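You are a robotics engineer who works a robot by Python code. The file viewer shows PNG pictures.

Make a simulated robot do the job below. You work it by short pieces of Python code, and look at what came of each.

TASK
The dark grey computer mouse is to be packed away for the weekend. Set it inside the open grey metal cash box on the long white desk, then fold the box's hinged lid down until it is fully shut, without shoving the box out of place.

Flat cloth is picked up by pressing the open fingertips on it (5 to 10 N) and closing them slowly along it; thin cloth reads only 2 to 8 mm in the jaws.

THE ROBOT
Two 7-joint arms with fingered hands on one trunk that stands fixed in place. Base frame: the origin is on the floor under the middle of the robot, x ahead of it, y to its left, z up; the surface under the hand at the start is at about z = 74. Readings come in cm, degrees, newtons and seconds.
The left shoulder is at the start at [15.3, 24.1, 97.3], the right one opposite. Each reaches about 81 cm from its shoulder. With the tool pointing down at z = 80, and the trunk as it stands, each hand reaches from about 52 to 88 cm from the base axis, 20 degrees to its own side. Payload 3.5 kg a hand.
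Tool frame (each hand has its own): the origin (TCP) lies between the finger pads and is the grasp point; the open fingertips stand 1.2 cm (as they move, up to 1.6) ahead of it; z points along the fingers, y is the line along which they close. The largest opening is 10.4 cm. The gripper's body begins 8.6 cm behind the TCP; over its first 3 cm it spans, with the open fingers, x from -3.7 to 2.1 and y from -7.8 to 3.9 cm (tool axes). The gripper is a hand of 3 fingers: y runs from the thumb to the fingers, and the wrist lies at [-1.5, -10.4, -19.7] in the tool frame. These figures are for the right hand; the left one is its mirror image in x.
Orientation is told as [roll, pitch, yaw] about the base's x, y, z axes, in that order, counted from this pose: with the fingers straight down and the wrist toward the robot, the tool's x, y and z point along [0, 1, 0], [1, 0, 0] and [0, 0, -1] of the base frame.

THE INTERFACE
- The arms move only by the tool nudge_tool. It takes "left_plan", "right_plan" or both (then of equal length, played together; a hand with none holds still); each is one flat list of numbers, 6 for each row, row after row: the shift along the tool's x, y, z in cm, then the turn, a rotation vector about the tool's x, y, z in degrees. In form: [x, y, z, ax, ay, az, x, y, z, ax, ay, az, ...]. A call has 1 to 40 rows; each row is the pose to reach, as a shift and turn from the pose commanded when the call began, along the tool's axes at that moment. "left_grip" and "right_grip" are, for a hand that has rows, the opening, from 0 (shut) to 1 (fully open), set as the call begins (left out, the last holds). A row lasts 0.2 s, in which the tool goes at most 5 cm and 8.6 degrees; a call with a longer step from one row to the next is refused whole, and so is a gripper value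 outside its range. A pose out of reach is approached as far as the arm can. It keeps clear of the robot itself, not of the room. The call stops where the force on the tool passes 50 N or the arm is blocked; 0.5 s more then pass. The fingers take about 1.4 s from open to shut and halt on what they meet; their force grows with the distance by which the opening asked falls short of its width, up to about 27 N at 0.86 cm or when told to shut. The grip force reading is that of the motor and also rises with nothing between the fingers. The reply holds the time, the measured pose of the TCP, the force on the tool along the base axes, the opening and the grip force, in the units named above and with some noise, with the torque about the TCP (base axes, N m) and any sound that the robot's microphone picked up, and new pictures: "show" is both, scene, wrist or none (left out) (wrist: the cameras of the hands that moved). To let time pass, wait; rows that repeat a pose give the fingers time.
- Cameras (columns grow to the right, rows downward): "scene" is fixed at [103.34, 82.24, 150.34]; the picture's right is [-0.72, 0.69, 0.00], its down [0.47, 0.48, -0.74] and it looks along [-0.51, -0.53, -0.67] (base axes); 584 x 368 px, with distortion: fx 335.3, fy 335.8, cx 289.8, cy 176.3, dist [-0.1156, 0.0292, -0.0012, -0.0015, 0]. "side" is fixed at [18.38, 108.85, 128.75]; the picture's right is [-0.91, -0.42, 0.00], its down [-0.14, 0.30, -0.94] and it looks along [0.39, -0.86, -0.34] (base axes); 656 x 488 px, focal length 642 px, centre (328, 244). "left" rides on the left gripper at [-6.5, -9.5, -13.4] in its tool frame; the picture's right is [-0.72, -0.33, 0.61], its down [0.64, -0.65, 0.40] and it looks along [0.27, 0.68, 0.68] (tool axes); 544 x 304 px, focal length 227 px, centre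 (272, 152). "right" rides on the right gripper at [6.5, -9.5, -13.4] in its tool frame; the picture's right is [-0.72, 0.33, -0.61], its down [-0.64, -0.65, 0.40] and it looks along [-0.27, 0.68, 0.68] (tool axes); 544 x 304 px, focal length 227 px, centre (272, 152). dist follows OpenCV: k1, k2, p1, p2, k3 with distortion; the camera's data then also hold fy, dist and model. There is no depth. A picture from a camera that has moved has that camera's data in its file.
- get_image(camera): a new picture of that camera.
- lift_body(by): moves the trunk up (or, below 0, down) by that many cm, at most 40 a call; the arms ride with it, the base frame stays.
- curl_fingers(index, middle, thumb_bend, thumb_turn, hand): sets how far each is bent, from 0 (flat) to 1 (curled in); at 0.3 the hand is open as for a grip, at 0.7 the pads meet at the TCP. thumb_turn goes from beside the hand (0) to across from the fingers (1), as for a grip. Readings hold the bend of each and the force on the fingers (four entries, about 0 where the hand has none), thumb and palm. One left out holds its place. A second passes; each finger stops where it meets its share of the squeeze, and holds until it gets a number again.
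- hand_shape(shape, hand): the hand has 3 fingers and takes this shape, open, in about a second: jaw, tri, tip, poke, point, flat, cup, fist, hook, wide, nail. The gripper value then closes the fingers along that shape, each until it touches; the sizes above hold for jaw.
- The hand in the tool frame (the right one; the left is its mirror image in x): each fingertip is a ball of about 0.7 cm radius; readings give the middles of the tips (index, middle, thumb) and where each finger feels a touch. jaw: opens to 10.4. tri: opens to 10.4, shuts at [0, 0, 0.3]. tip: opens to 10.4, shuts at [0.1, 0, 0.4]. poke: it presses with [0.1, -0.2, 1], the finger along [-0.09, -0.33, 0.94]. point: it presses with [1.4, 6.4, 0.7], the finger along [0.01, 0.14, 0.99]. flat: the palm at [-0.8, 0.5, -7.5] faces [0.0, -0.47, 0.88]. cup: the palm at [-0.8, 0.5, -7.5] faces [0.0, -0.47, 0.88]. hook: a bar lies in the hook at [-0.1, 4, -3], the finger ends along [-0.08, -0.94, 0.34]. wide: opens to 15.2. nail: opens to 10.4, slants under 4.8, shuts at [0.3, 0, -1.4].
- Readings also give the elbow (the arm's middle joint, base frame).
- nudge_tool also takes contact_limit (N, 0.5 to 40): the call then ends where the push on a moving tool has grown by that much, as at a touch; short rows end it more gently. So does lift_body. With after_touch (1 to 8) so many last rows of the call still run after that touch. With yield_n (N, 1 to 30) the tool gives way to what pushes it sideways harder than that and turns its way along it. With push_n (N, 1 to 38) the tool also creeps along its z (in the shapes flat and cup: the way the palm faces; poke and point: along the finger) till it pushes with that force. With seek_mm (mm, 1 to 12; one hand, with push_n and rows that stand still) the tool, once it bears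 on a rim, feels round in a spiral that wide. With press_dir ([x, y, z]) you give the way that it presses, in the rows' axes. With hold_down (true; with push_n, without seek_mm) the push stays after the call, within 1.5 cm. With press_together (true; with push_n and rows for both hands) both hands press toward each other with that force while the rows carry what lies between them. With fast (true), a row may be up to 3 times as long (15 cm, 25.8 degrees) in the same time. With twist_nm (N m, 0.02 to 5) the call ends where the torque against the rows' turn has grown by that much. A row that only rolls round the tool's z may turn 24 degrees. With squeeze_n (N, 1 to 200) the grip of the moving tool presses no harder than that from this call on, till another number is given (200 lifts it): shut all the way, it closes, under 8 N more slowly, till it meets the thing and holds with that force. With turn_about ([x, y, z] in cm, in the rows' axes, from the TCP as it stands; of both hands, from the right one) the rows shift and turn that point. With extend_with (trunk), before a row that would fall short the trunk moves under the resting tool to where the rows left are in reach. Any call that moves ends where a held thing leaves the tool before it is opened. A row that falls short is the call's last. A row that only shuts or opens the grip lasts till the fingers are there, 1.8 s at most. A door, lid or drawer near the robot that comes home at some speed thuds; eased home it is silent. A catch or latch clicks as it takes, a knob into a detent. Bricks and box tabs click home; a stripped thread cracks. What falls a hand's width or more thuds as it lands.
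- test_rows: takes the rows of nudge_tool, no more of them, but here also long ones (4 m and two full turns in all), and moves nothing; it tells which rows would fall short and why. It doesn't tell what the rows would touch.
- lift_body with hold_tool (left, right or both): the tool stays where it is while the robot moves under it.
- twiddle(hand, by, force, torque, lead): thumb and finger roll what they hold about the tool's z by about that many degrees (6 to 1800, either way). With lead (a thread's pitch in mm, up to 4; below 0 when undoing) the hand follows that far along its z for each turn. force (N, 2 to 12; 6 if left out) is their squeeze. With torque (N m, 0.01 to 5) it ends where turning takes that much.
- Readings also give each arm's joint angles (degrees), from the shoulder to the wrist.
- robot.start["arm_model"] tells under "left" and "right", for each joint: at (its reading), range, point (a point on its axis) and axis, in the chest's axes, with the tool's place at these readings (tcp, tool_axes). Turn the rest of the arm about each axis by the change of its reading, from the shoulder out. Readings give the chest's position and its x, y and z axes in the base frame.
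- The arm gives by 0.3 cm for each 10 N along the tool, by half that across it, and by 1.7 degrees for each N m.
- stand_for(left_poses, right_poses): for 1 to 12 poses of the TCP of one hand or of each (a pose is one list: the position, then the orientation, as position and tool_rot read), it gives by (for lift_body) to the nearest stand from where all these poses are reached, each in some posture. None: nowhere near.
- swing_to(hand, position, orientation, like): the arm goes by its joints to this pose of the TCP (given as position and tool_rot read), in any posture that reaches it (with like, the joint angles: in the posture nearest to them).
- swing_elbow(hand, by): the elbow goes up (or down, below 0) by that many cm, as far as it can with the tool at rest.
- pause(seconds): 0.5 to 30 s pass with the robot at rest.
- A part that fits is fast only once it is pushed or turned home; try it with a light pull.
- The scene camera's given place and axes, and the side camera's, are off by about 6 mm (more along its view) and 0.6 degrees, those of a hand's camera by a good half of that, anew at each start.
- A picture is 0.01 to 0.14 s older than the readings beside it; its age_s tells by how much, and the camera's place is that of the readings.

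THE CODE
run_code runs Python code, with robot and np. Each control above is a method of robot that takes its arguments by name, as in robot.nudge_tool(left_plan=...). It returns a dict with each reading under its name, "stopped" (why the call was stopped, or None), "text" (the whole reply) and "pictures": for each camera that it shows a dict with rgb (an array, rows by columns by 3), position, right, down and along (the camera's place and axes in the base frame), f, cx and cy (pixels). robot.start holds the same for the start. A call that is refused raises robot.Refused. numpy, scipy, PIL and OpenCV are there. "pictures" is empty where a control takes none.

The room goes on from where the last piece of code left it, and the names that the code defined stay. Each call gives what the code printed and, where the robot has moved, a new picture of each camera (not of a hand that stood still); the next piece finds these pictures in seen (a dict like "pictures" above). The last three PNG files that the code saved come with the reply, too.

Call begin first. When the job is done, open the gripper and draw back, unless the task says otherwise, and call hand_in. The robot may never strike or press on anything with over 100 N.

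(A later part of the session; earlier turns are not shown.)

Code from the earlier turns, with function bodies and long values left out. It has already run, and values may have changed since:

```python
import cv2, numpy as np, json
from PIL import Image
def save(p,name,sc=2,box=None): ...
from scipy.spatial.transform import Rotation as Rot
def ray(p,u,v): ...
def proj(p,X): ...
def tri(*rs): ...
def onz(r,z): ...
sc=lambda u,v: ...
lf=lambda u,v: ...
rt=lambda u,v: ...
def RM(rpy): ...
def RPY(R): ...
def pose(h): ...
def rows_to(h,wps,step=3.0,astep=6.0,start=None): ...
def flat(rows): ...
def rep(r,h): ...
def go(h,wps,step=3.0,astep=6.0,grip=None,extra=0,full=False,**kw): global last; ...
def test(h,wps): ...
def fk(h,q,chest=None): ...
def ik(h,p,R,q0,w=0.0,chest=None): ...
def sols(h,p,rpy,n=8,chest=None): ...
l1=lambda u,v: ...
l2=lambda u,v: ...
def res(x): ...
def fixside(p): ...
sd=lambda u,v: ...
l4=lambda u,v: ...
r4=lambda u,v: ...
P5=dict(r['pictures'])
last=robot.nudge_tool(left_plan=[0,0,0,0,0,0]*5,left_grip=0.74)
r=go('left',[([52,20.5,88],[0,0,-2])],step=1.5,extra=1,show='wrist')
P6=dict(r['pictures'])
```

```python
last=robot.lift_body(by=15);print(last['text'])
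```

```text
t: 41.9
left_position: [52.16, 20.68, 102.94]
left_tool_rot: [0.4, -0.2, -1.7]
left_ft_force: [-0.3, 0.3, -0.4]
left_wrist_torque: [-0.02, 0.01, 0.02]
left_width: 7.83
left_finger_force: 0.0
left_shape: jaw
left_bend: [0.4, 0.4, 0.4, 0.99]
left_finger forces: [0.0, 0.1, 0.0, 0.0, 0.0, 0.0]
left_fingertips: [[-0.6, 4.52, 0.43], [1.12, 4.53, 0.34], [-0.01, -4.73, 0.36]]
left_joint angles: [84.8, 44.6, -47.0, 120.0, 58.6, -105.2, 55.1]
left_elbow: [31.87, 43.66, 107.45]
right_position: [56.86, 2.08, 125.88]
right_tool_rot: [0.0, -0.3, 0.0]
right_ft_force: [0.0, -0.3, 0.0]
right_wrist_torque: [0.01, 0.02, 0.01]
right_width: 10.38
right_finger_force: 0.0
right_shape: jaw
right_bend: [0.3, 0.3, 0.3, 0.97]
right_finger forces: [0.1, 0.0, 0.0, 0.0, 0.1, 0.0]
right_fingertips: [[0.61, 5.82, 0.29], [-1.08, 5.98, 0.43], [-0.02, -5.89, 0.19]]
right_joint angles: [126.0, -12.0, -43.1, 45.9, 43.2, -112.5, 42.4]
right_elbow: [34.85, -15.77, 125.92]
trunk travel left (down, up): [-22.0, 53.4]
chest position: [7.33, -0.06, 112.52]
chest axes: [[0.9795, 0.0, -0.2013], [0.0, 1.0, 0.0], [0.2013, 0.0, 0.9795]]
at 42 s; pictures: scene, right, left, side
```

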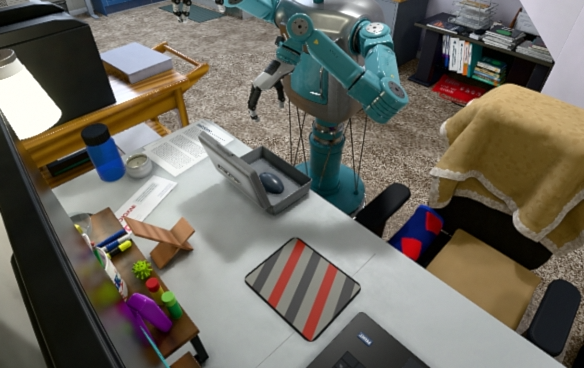

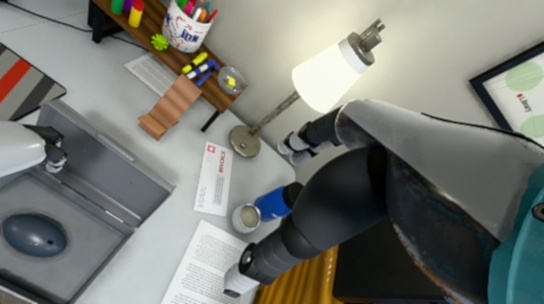

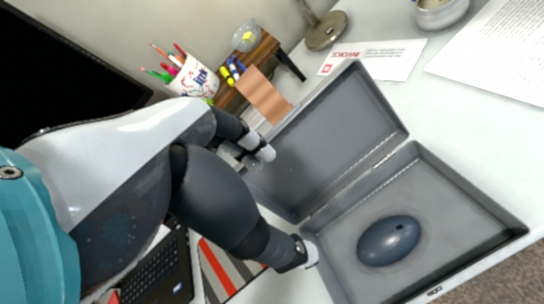

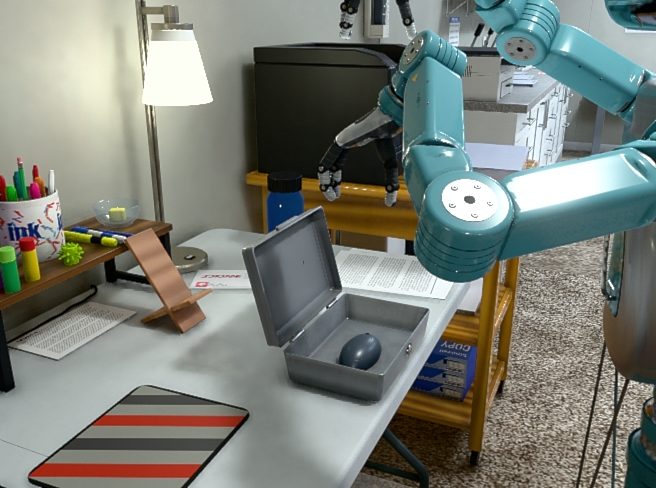

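```python
r=go('left',[([64,20.5,104],[0,0,0])],step=2,extra=1)
ims=[]
for (f,t) in [(0.5,0.5),(0.3,0.7),(0.15,0.85),(0.0,1.0)]:
    last=robot.curl_fingers(index=f,middle=f,thumb_bend=t,hand='left')
    print(f,t,last['left_bend'],last['left_fingertips'])
    p=robot.get_image(camera='side')['pictures']['side']
    ims.append(cv2.resize(p['rgb'][70:210,200:370],None,fx=4,fy=4,interpolation=cv2.INTER_CUBIC))
Image.fromarray(np.vstack([np.hstack(ims[:2]),np.hstack(ims[2:])])).save('a.png')
```

```text
t 43.7 stopped None {'position': [63.92, 20.57, 104.12], 'tool_rot': [-0.2, 0.1, -0.2], 'ft_force': [0.7, -1.0, 0.3], 'wrist_torque': [0.01, 0.0, 0.0], 'width': 7.83, 'finger_force': 0.1, 'shape': 'jaw', 'bend': [0.4, 0.4, 0.4, 0.99], 'finger forces': [0.0, 0.0, 0.0, 0.1, 0.0, 0.0], 'fingertips': [[-0.6, 4.52, 0.43], [1.12, 4.53, 0.34], [-0.01, -4.73, 0.36]], 'joint angles': [92.9, 33.1, -54.0, 87.2, 53.1, -93.8, 40.6], 'elbow': [35.42, 38.78, 110.29]} chest [7.18, 0.02, 112.76]
0.5 0.5 [0.49, 0.5, 0.49, 0.99] [[-0.64, 3.47, 0.4], [1.06, 3.3, 0.37], [-0.2, -3.53, 0.24]]
0.3 0.7 [0.45, 0.31, 0.68, 1.0] [[-0.63, 3.98, 0.38], [1.17, 5.83, 0.45], [-0.4, -0.99, 0.27]]
0.15 0.85 [0.3, 0.17, 0.96, 0.84] [[-0.84, 6.2, -0.02], [1.04, 8.08, -0.19], [-0.58, 1.52, -0.79]]
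0.0 1.0 [0.11, 0.03, 1.0, 0.93] [[-1.05, 8.39, -1.19], [1.13, 10.34, -1.58], [0.39, 2.19, -1.23]]
at 49 s; pictures: scene, left, side, a.png
```

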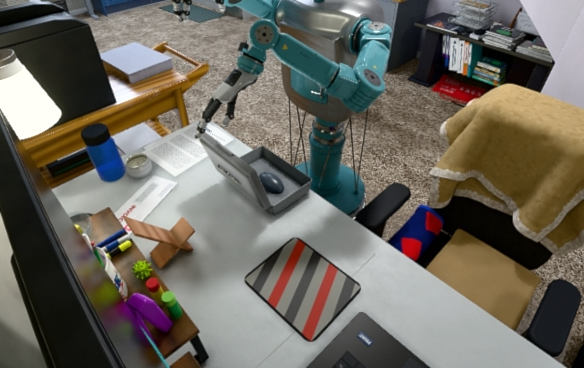

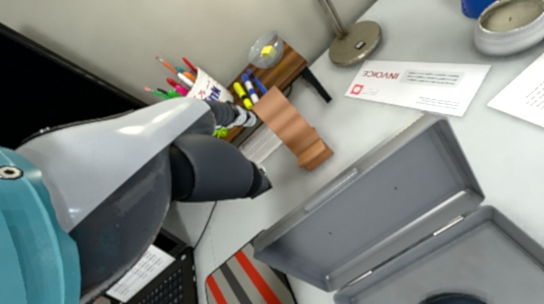

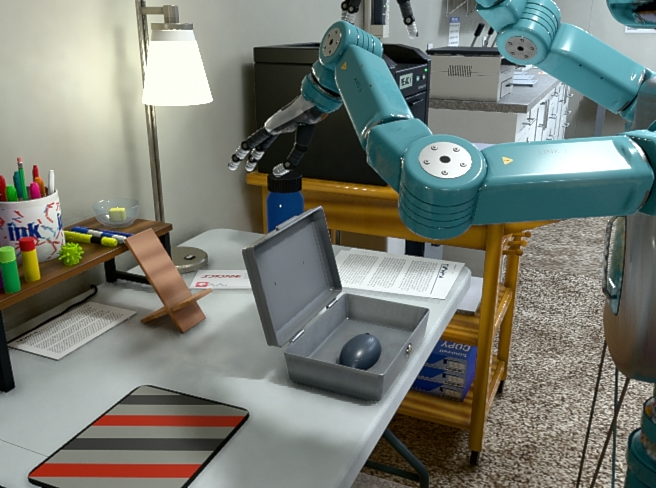

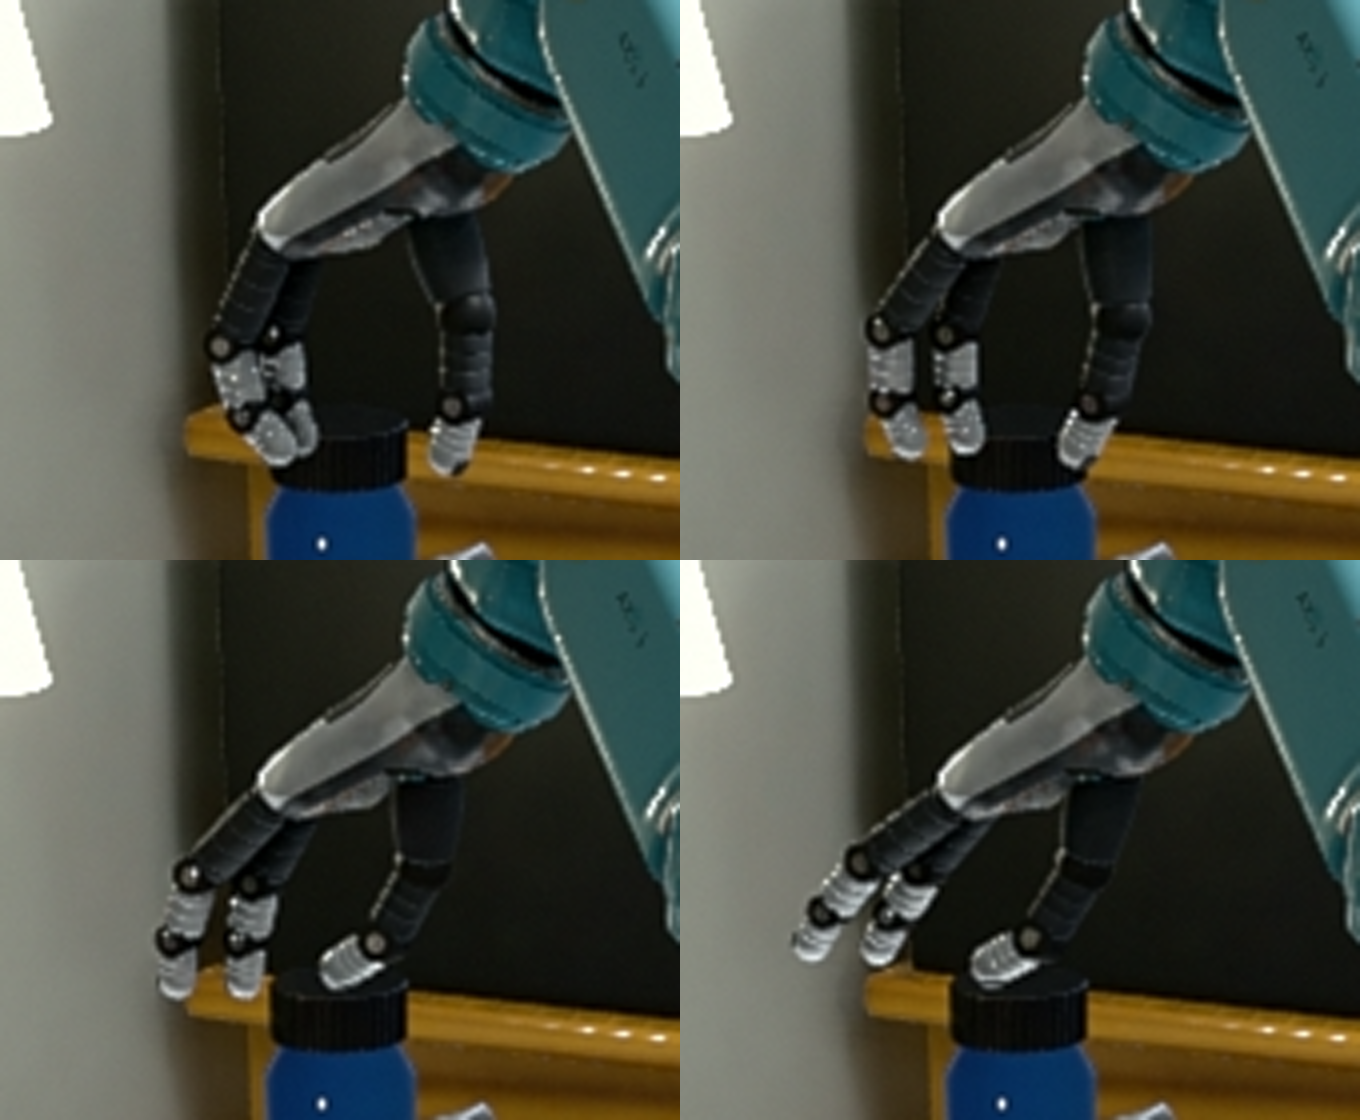

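```python
last=robot.hand_shape(shape='jaw',hand='left')
last=robot.curl_fingers(index=0.42,middle=0.42,thumb_bend=0.7,thumb_turn=1.0,hand='left')
last=robot.pause(seconds=1)
print(last['left_bend'],last['left_fingertips'])
H=np.array([61.07,0,79.2])
def LP(th,u,n,y):
    t=np.radians(th);return H+u*np.array([-np.cos(t),0,np.sin(t)])+n*np.array([np.sin(t),0,np.cos(t)])+[0,y,0]
def ORI(phi,yaw=0): return Rot.from_euler('y',phi,degrees=True).as_matrix()@RM([0,0,yaw])
def at(X,tip,R): return (X-R@np.array(tip),R)
T=last['left_fingertips'][2]
for ph,yw in [(-15,0),(-20,-20),(-30,0),(-30,-25)]:
    W=[([65.15,20.5,93.6],ORI(0))]+[at(LP(th,16,-0.9,20.3),T,ORI(ph*min(1,(90-th)/50),yw*min(1,(90-th)/70))) for th in (75,60,45,30,15,0,-5)]
    print(ph,yw);test('left',W)
    q=np.array(last['left_joint angles'])
    for p,r_ in W: q,e=ik('left',np.array(p,float),r_,q,0.02)
    print(q.round(0),round(e,2),fk('left',q)[2][[3,5]].round(0))
```

```text
[0.42, 0.42, 0.7, 1.0] [[-0.6, 4.29, 0.39], [1.14, 4.33, 0.37], [-0.02, -0.73, 0.26]]
-15 0
every row is in reach
left fingertips at the last pose, as now bent (base frame): [[50.1, 19.5, 78.0], [50.0, 21.2, 78.0], [45.1, 20.1, 76.8]]
[ 48.  57. -76. 133.  -4. -75.  83.] 0.0 [[21. 48. 98.]
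 [31. 22. 94.]]
-20 -20
every row is in reach
left fingertips at the last pose, as now bent (base frame): [[49.5, 17.8, 78.3], [50.0, 19.4, 78.5], [45.1, 20.1, 76.8]]
[ 42.  63. -72. 132.  -7. -56.  68.] 0.0 [[18. 50. 99.]
 [30. 25. 93.]]
-30 0
every row is in reach
left fingertips at the last pose, as now bent (base frame): [[49.7, 19.5, 79.3], [49.6, 21.2, 79.2], [45.1, 20.1, 76.8]]
[ 36.  56. -75. 132. -31. -72.  91.] 0.0 [[18. 48. 95.]
 [27. 22. 89.]]
-30 -25
every row is in reach
left fingertips at the last pose, as now bent (base frame): [[49.0, 17.4, 78.9], [49.6, 19.0, 79.2], [45.1, 20.1, 76.8]]
[ 35.  64. -71. 131. -26. -50.  72.] 0.0 [[16. 50. 98.]
 [28. 26. 90.]]
at 52 s; pictures: scene, left, side
```

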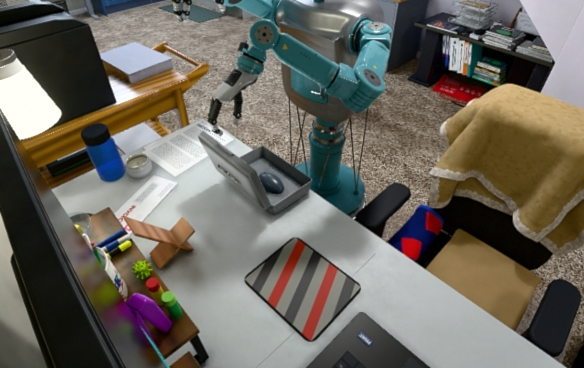

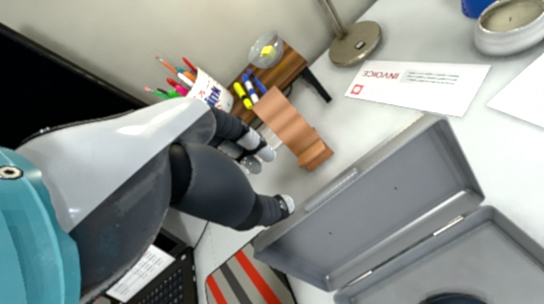

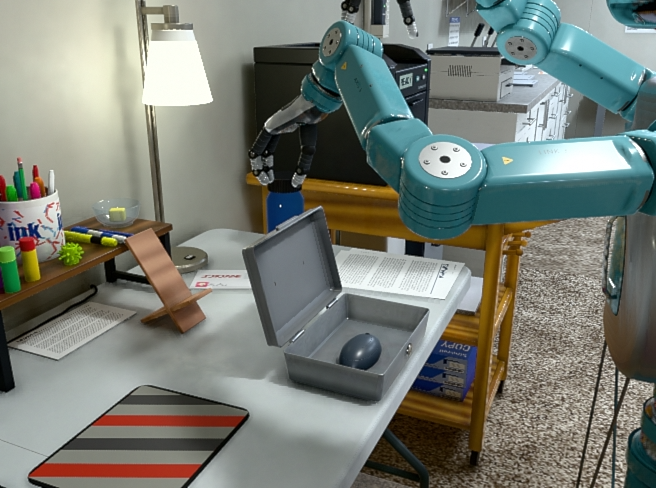

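```python
def look(box=(220,150,440,410),sc_=4,name='a.png'):
    p=robot.get_image(camera='side')['pictures']['side'];save(p,name,sc_,box);return fixside(p)
def tipsW():
    p,R=pose('left');return np.array([p+R@np.array(t) for t in last['left_fingertips']]).round(2)
r=go('left',[([65.1,20.3,98],[0,0,0])],step=1.5,extra=1)
r=go('left',[([65.1,20.3,93.2],[0,0,0])],step=0.4,contact_limit=1.5,show='wrist')
print(tipsW());look();save(r['pictures']['left'],'b.png',3,(150,50,450,304))
```

```text
t 53.3 stopped None {'position': [65.07, 20.38, 97.74], 'tool_rot': [-0.3, 0.1, -0.1], 'ft_force': [0.0, 0.3, 0.3], 'wrist_torque': [0.0, 0.02, -0.04], 'width': 3.56, 'finger_force': 0.0, 'shape': 'fingers', 'bend': [0.42, 0.42, 0.71, 1.0], 'finger forces': [0.0, 0.0, 0.0, 0.0, 0.0, 0.1], 'fingertips': [[-0.6, 4.29, 0.39], [1.14, 4.33, 0.37], [-0.02, -0.7, 0.22]], 'joint angles': [85.9, 33.5, -55.6, 87.6, 48.8, -87.3, 41.7], 'elbow': [35.1, 38.86, 106.61]} chest [7.2, 0.03, 112.76]
t 56.4 stopped None {'position': [65.05, 20.11, 93.48], 'tool_rot': [0.1, -0.1, 0.3], 'ft_force': [-0.1, -0.5, 1.3], 'wrist_torque': [-0.01, 0.0, 0.0], 'width': 3.56, 'finger_force': 0.0, 'shape': 'fingers', 'bend': [0.42, 0.42, 0.71, 1.0], 'finger forces': [0.1, 0.1, 0.0, 0.1, 0.1, 0.1], 'fingertips': [[-0.6, 4.29, 0.39], [1.14, 4.33, 0.37], [-0.02, -0.7, 0.22]], 'joint angles': [80.9, 33.9, -56.9, 88.3, 45.0, -83.1, 43.3], 'elbow': [34.51, 38.82, 104.65]} chest [7.19, 0.02, 112.76]
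[[69.34 19.53 93.1 ]
 [69.37 21.27 93.12]
 [64.35 20.09 93.26]]
at 56 s; pictures: scene, left, side, a.png, b.png
```

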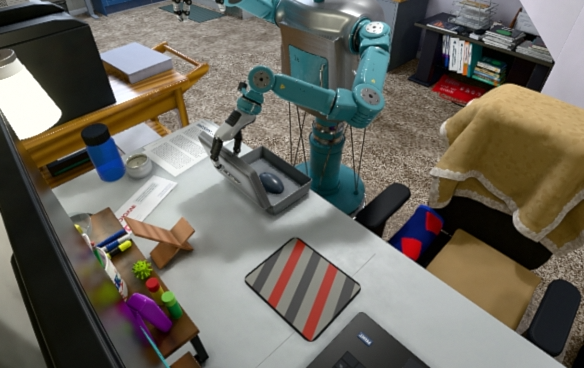

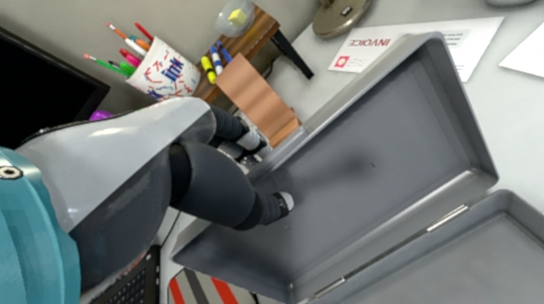

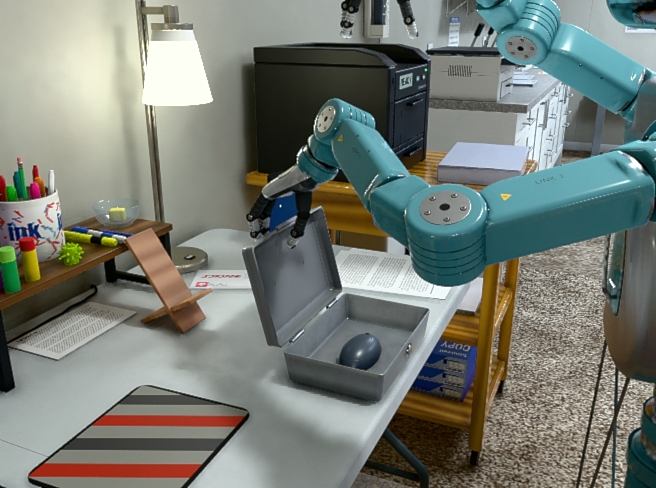

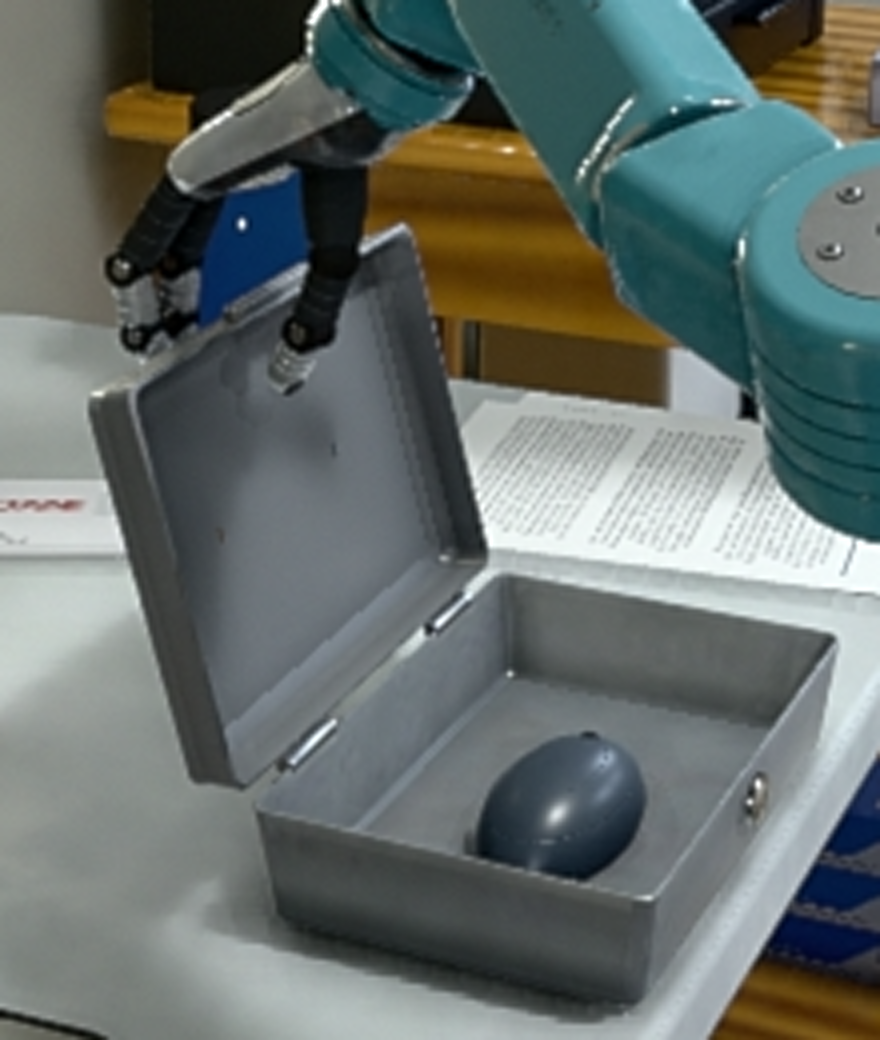

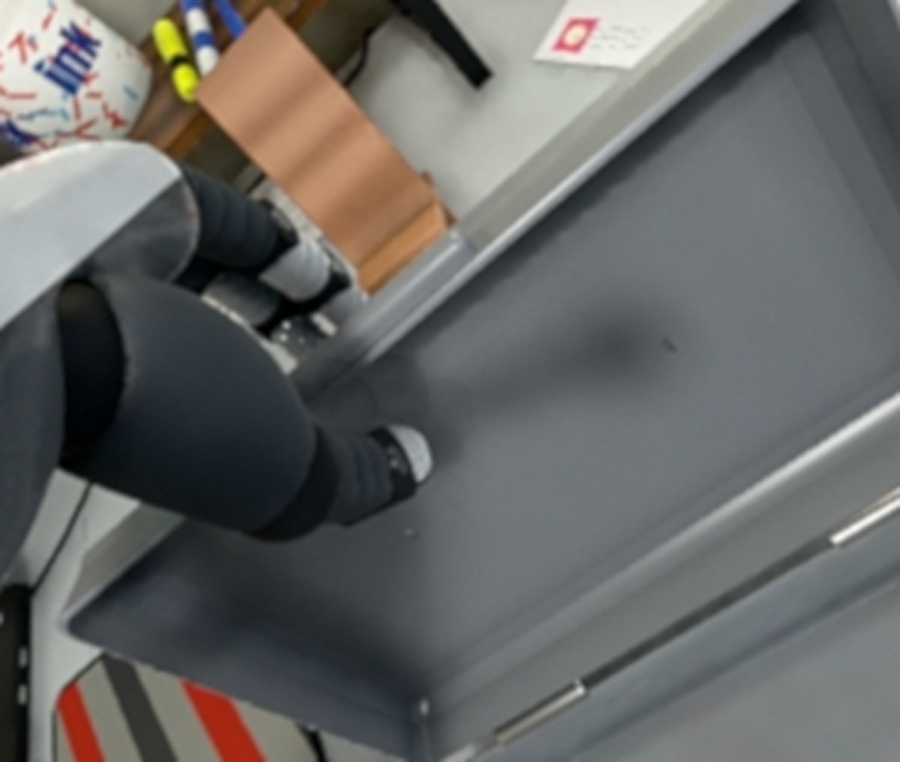

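```python
F=[0.25,4.3,0.38]
W=[at(LP(th,14.8,3.1,20.4),F,ORI(0)) for th in np.arange(106,87,-2)]
r=go('left',W,step=1,contact_limit=6,extra=3,show='wrist')
def lidview(th,box=(220,150,440,410),sc_=4,name='a.png',cam=None):
    p=fixside(robot.get_image(camera='side')['pictures']['side']) if cam is None else cam
    im=cv2.resize(p['rgb'][box[1]:box[3],box[0]:box[2]],None,fx=sc_,fy=sc_,interpolation=cv2.INTER_CUBIC).copy()
    for t in th:
        for y in (30.5,5.95):
            u=(proj(p,LP(t,16.67,0.05,y))[0]-box[:2])*sc_
            cv2.circle(im,(int(u[0]),int(u[1])),3,(255,0,0),-1)
            cv2.putText(im,str(t),(int(u[0])+5,int(u[1])-3),0,0.45,(255,255,0),1)
    for X in [(60.67,30.63,79.19),(44.44,30.76,79.05)]:
        u=(proj(p,X)[0]-box[:2])*sc_;cv2.circle(im,(int(u[0]),int(u[1])),3,(0,255,0),-1)
    Image.fromarray(im).save(name)
print(tipsW());lidview([106,100,95,90,85,80])
```

```text
t 60.0 stopped None {'position': [59.46, 20.22, 94.38], 'tool_rot': [0.2, -0.1, -0.2], 'ft_force': [0.6, -0.6, -0.3], 'mean force': [0.51, 0.09, 0.19], 'wrist_torque': [0.01, 0.03, 0.01], 'width': 3.67, 'finger_force': 0.2, 'shape': 'fingers', 'bend': [0.41, 0.41, 0.71, 1.0], 'finger forces': [0.0, 0.4, 0.0, 0.0, 0.1, 0.1], 'fingertips': [[-0.64, 4.61, 0.47], [1.06, 4.5, 0.32], [0.04, -0.64, 0.19]], 'touch': [None, [1.13, 3.79, 0.36], None], 'joint angles': [79.0, 40.7, -56.2, 104.9, 47.1, -89.2, 50.7], 'elbow': [32.26, 41.61, 104.36]} chest [7.11, -0.02, 112.66]
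[[64.07 19.57 93.92]
 [63.96 21.27 94.07]
 [58.82 20.26 94.19]]
at 60 s; pictures: scene, left, side, a.png
```

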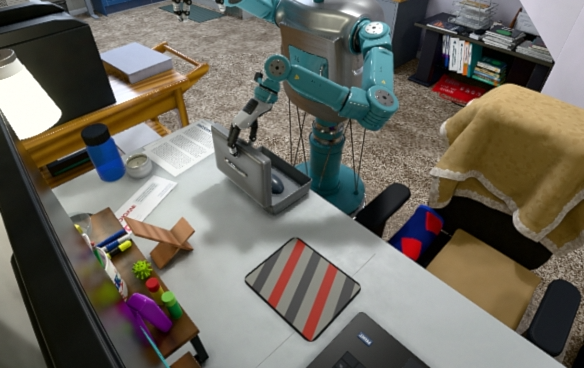

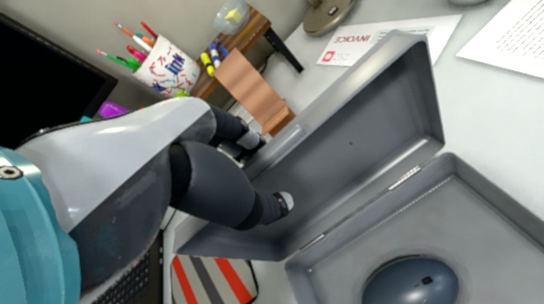

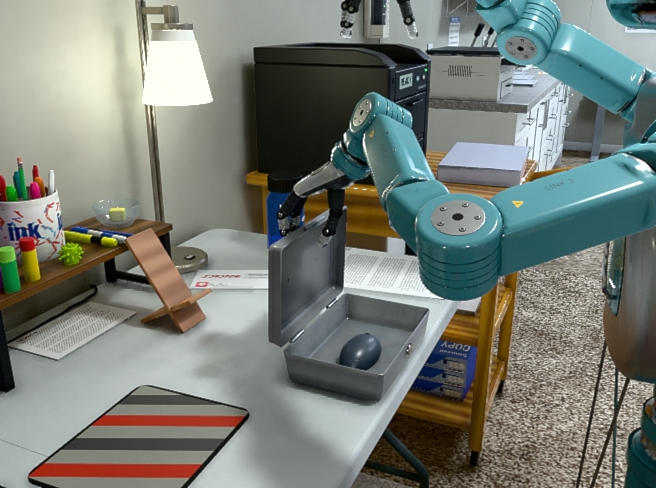

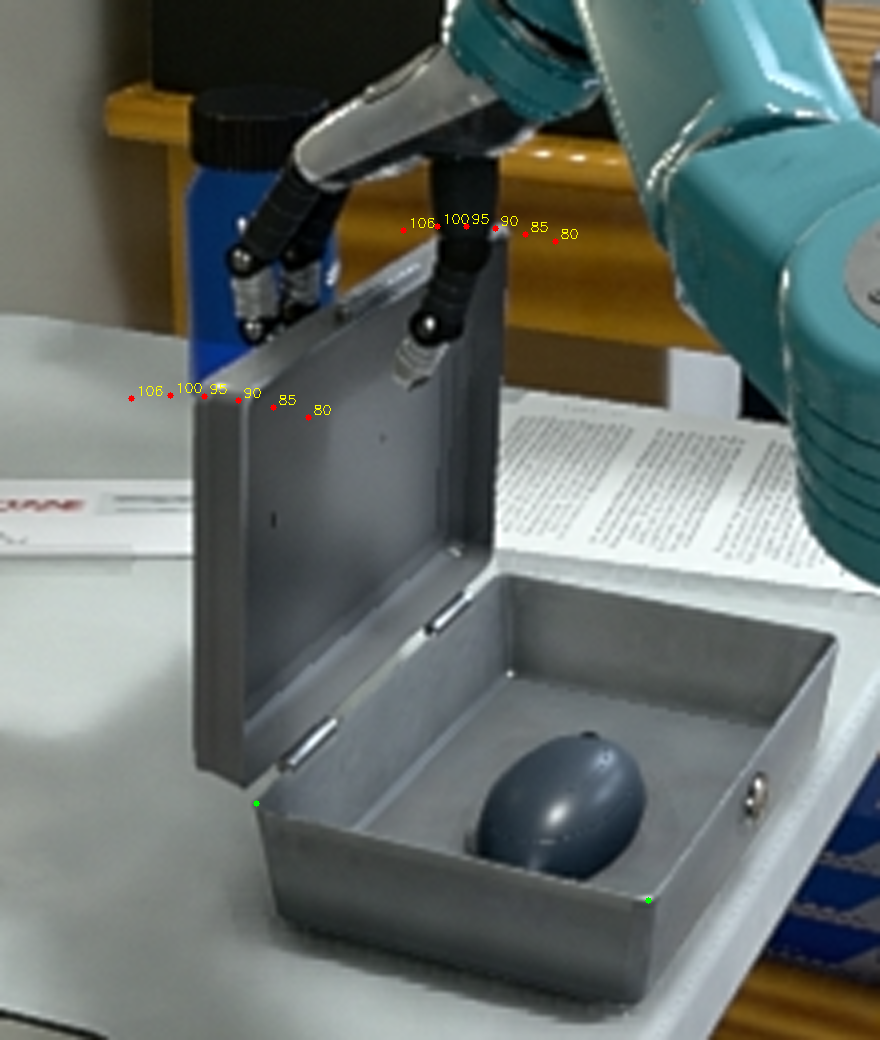

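```python
W=[at(LP(th,14.3+0.5*max(0,(th-78)/10),3.1,20.4),F,ORI(-(88-th)*18/28)) for th in np.arange(86,59,-2)]
r=go('left',W,step=1,contact_limit=6,extra=4,show='wrist')
print([l for l in r['text'].split('\n') if 'sound' in l or 'hear' in l])
print(tipsW());lidview([70,65,60,55,50,45])
```

```text
t 64.3 stopped None {'position': [52.21, 20.19, 92.12], 'tool_rot': [-0.2, -18.0, 0.2], 'ft_force': [-0.9, -0.5, -1.4], 'mean force': [-0.65, -0.06, -0.63], 'wrist_torque': [-0.01, -0.01, 0.01], 'width': 2.62, 'finger_force': 0.6, 'shape': 'fingers', 'bend': [0.42, 0.42, 0.75, 1.0], 'finger forces': [0.1, 0.0, 0.1, 0.0, 1.0, 0.1], 'fingertips': [[-0.6, 4.5, 0.39], [1.04, 4.29, 0.37], [-0.04, 0.32, -0.14]], 'touch': [None, None, [-0.07, 0.2, -1.37]], 'joint angles': [65.5, 53.9, -59.6, 135.1, 23.2, -85.4, 69.4], 'elbow': [26.03, 47.1, 101.64]} chest [7.22, 0.04, 112.46]
[]
[[56.61 19.6  93.14]
 [56.4  21.24 93.09]
 [52.47 20.15 92.35]]
at 64 s; pictures: scene, left, side, a.png
```

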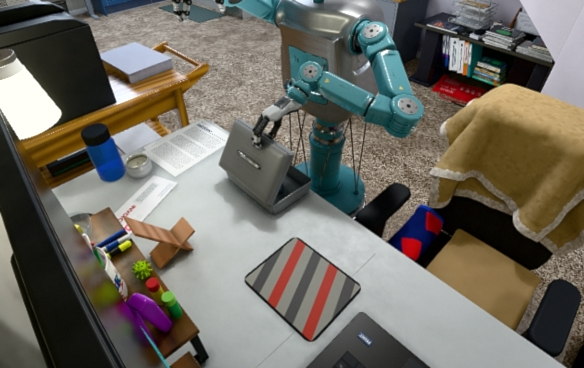

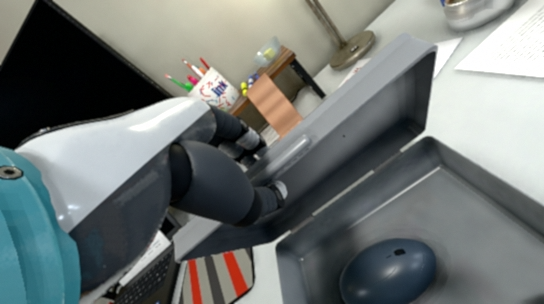

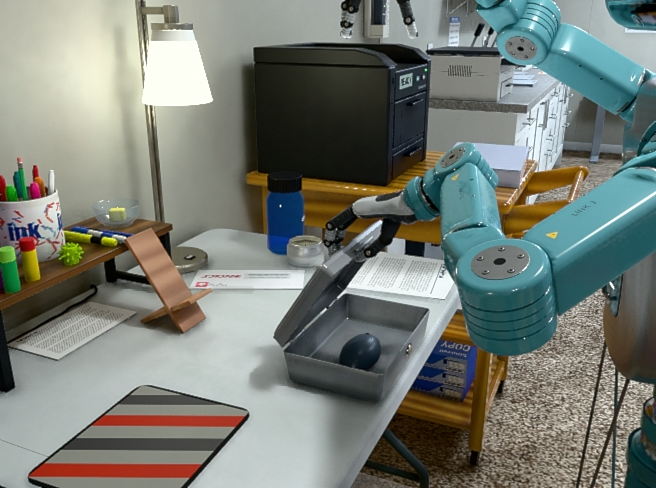

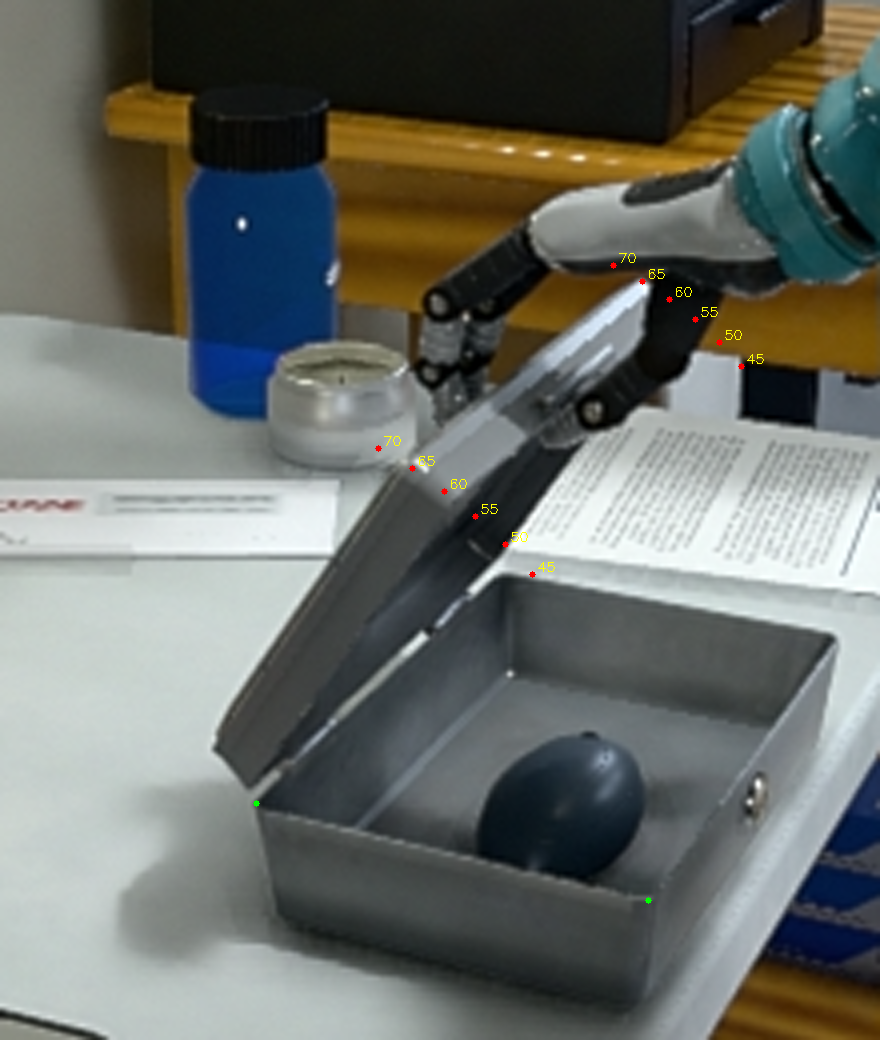

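```python
last=robot.curl_fingers(index=0.08,middle=0.08,hand='left');last=robot.pause(seconds=1);rep(last,'left')
def polar(X): return round(float(np.hypot(X[0]-H[0],X[2]-H[2])),2),round(float(np.degrees(np.arctan2(X[2]-H[2],H[0]-X[0]))),1)
def st():
    p,R=pose('left');tw=tipsW()
    print('thumb',tw[2],polar(tw[2]),'fingers',tw[0],tw[1])
    for t in last.get('left_touch') or []:
        if t is not None: X=p+R@np.array(t);print(' touch',X.round(2),polar(X))
    for k in last:
        if 'sound' in k: print(k,last[k])
st()
rr,a0=polar(tipsW()[2]);T=last['left_fingertips'][2]
if 15<rr<16.2 and 53<a0<60:
    W=[at(LP(th,15.7,0,20.3),T,ORI(-18-(56-th)*5/22)) for th in np.arange(56,33,-2)]
    r=go('left',W,step=1,contact_limit=6,extra=3,show='wrist');st()
lidview([45,40,35,30,25],box=(250,220,470,420),sc_=5)
```

```text
t 66.7 stopped None {'position': [52.18, 20.16, 92.16], 'tool_rot': [-0.3, -18.0, 0.2], 'ft_force': [-0.7, 0.2, 0.4], 'mean force': [-0.6, -0.01, -0.88], 'wrist_torque': [-0.04, -0.02, -0.01], 'width': 7.19, 'finger_force': 0.2, 'shape': 'fingers', 'bend': [0.1, 0.15, 0.72, 1.0], 'finger forces': [0.0, 0.0, 0.0, 0.0, 0.8, 0.0], 'fingertips': [[-0.91, 8.42, -1.12], [1.2, 8.39, -0.48], [0.11, -0.21, 0.06]], 'touch': [None, None, [-0.05, -0.1, -1.17]], 'joint angles': [65.5, 53.8, -59.6, 135.1, 23.3, -85.4, 69.4], 'elbow': [26.03, 47.1, 101.64]} chest [7.2, 0.03, 112.46]
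thumb [52.   20.27 92.04] (15.72, 54.8) fingers [59.84 19.28 95.83] [60.01 21.39 95.2 ]
 touch [51.72 20.11 93.24] (16.87, 56.4)
t 70.4 stopped None {'position': [48.3, 20.09, 88.19], 'tool_rot': [-0.1, -22.8, 0.2], 'ft_force': [-0.5, 0.6, -2.1], 'mean force': [-0.86, 0.15, -1.52], 'wrist_torque': [0.04, -0.05, -0.04], 'width': 8.79, 'finger_force': 0.6, 'shape': 'fingers', 'bend': [0.1, 0.08, 0.33, 1.0], 'finger forces': [0.0, 0.0, 0.0, 0.0, 1.7, 0.1], 'fingertips': [[-0.88, 8.43, -1.26], [1.09, 9.51, -0.85], [0.02, -1.65, 0.38]], 'touch': [None, None, [0.07, -1.65, -0.95]], 'joint angles': [54.3, 57.5, -64.7, 142.7, 4.6, -83.9, 76.3], 'elbow': [22.54, 47.87, 99.39]} chest [7.21, 0.04, 112.46]
thumb [46.93 20.1  87.2 ] (16.25, 29.5) fingers [55.59 19.24 92.62] [56.73 21.21 92.66]
 touch [46.41 20.16 88.43] (17.32, 32.2)
at 70 s; pictures: scene, left, side, a.png
```

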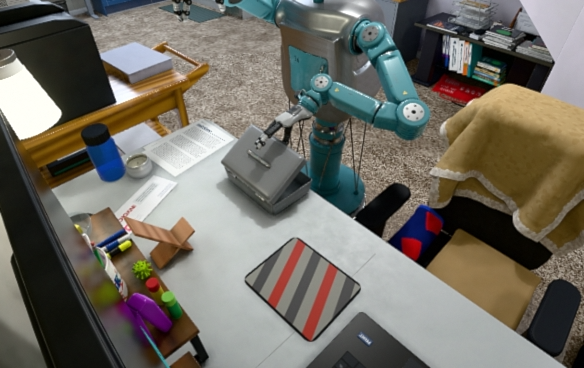

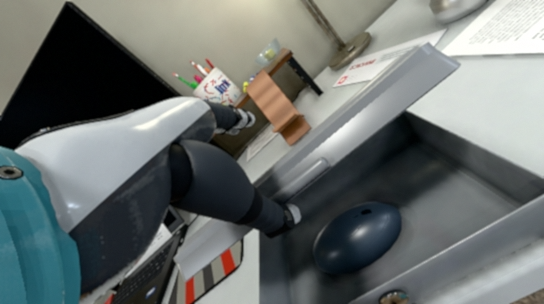

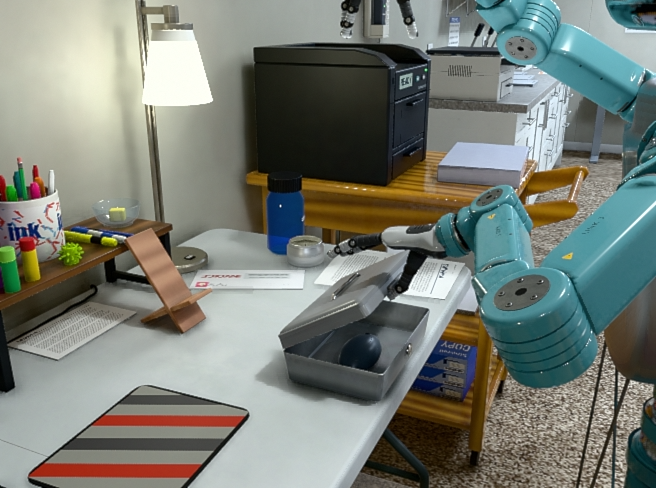

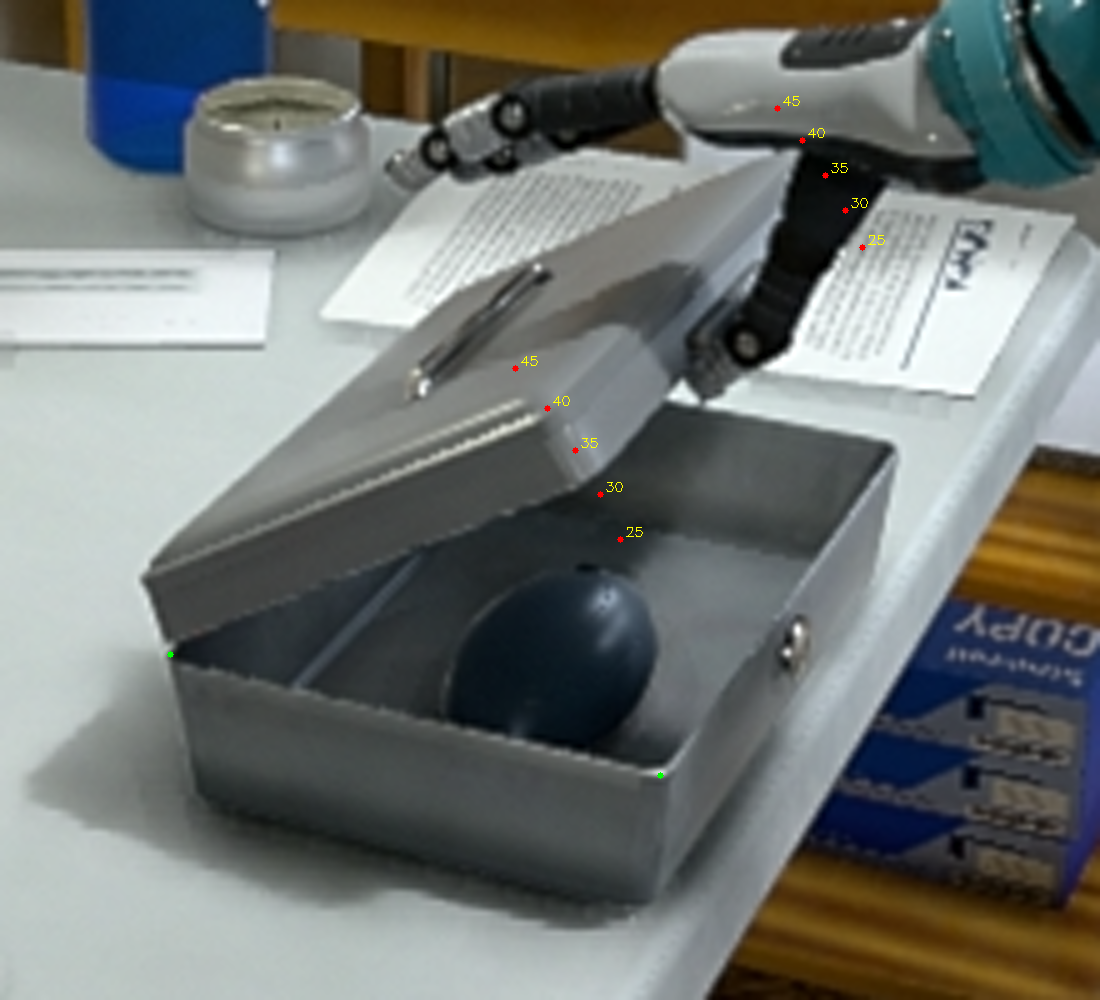

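```python
for th,ph in [(25,-25),(20,-27),(15,-29),(10,-30)]:
    T=last['left_fingertips'][2]
    p,R=at(LP(th,16.15,0,20.3),T,ORI(ph))
    last=robot.nudge_tool(left_plan=flat(rows_to('left',[(p,R)],step=0.5)+rows_to('left',[(p,R)],step=0.5)[-1:]*2),contact_limit=5)
    print(th,last['stopped'],last['left_bend'],last['left_fingertips'][2],last['left_finger forces'],last['left_mean force'],last['left_joint angles']);st()
    if last['stopped'] or last['left_finger forces'][4]<0.5: break
lidview([20,15,10,5,0],box=(250,240,470,420),sc_=5)
```

```text
25 None [0.08, 0.08, 0.8, 1.0] [-0.25, -1.87, 0.47] [0.0, 0.0, 0.1, 0.0, 2.3, 0.0] [-2.1, -0.46, -0.77] [50.9, 58.7, -66.5, 143.0, -2.2, -81.6, 78.1]
thumb [46.4  20.13 85.73] (16.06, 24.0) fingers [55.18 19.34 92.02] [56.16 21.43 91.74]
 touch [45.63 20.21 87.59] (17.57, 28.5)
20 None [0.08, 0.08, 0.79, 1.0] [-0.51, -1.79, 0.53] [0.0, 0.0, 0.0, 0.0, 1.9, 0.0] [-1.54, -0.49, -1.19] [47.7, 59.4, -67.9, 143.0, -8.4, -80.0, 80.2]
thumb [45.93 19.87 84.85] (16.16, 20.5) fingers [54.4  19.36 91.43] [55.4  21.44 91.17]
 touch [44.92 20.06 86.55] (17.75, 24.5)
15 None [0.08, 0.08, 0.8, 1.0] [-0.6, -1.78, 0.5] [0.1, 0.1, 0.0, 0.0, 2.1, 0.1] [-1.34, -1.33, -1.56] [43.7, 60.3, -69.8, 142.3, -16.5, -78.2, 83.2]
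thumb [45.3  20.2  83.38] (16.31, 14.8) fingers [53.5  19.81 90.28] [54.49 21.9  90.07]
 touch [44.38 20.22 84.83] (17.61, 18.6)
10 None [0.08, 0.08, 0.79, 1.0] [-0.57, -1.9, 0.51] [0.0, 0.0, 0.0, 0.0, 2.4, 0.0] [-1.59, 0.02, -1.17] [42.5, 60.2, -72.1, 140.1, -20.9, -76.6, 85.6]
thumb [45.2  20.66 81.81] (16.08, 9.3) fingers [53.39 20.24 88.91] [54.39 22.33 88.72]
 touch [44.26 20.83 83.37] (17.32, 13.9)
at 76 s; pictures: scene, left, side, a.png
```

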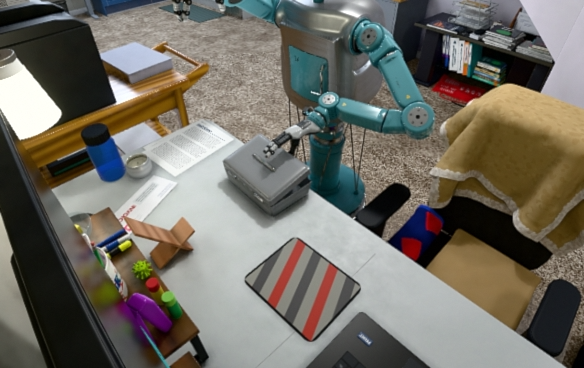

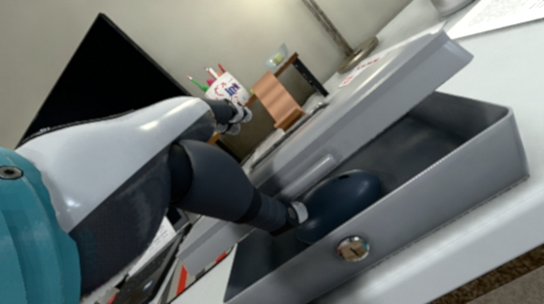

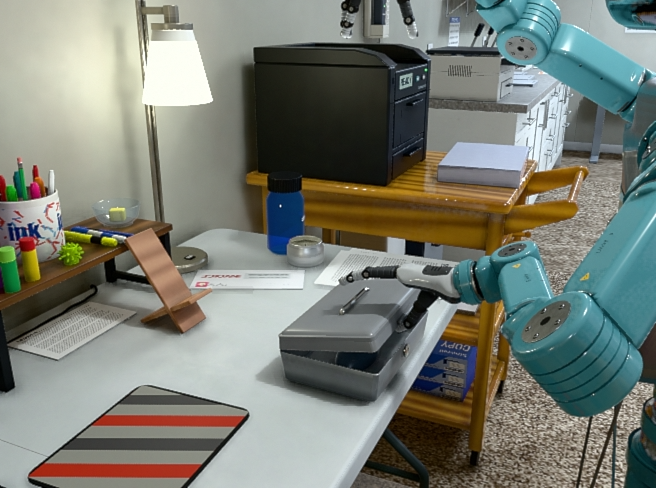

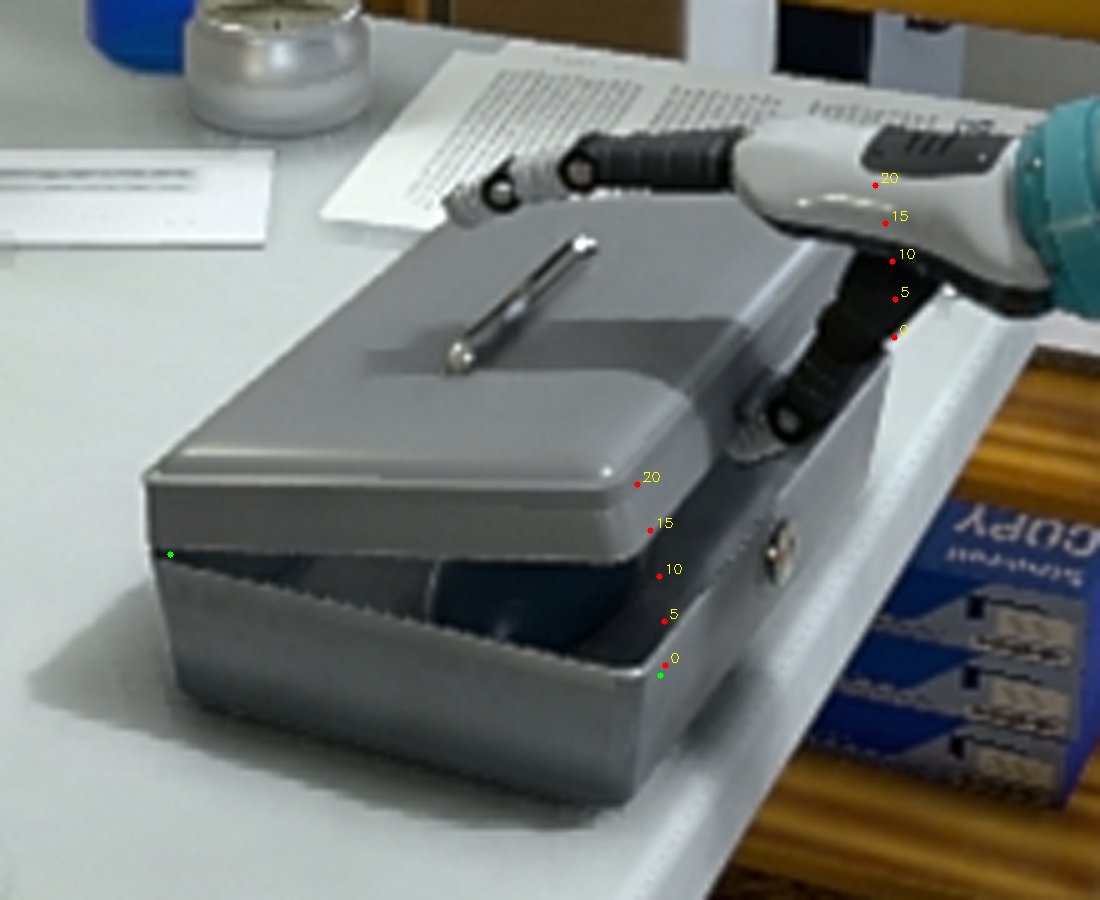

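```python
H=np.array([61.65,0,79.2])
def thumb_to(x,z,ph=-30,y=20.6,step=0.2,lim=3):
    global last
    T=last['left_fingertips'][2]
    p,R=at(np.array([x,y,z]),T,ORI(ph));rows=rows_to('left',[(p,R)],step=step)
    last=robot.nudge_tool(left_plan=flat(rows+rows[-1:]*3),contact_limit=lim,show='wrist')
    print(last['stopped'],last['left_bend'],last['left_fingertips'][2],last['left_finger forces'],last.get('left_mean force'));st()
    print([l for l in last['text'].split('\n') if any(w in l for w in('sound','hear','thud','click'))])
thumb_to(44.7,81.1)
lidview([10,5,0],box=(260,270,450,420),sc_=6);save(last['pictures']['left'],'b.png',4,(220,100,460,304))
```

```text
None [0.08, 0.08, 0.8, 1.0] [-0.5, -1.79, 0.52] [0.0, 0.1, 0.0, 0.0, 1.9, 0.0] [-0.14, 0.12, -2.19]
thumb [44.67 20.53 81.24] (17.1, 6.9) fingers [52.8  20.01 88.23] [53.81 22.09 88.03]
 touch [44.03 20.62 82.43] (17.92, 10.4)
[]
at 78 s; pictures: scene, left, side, a.png, b.png
```

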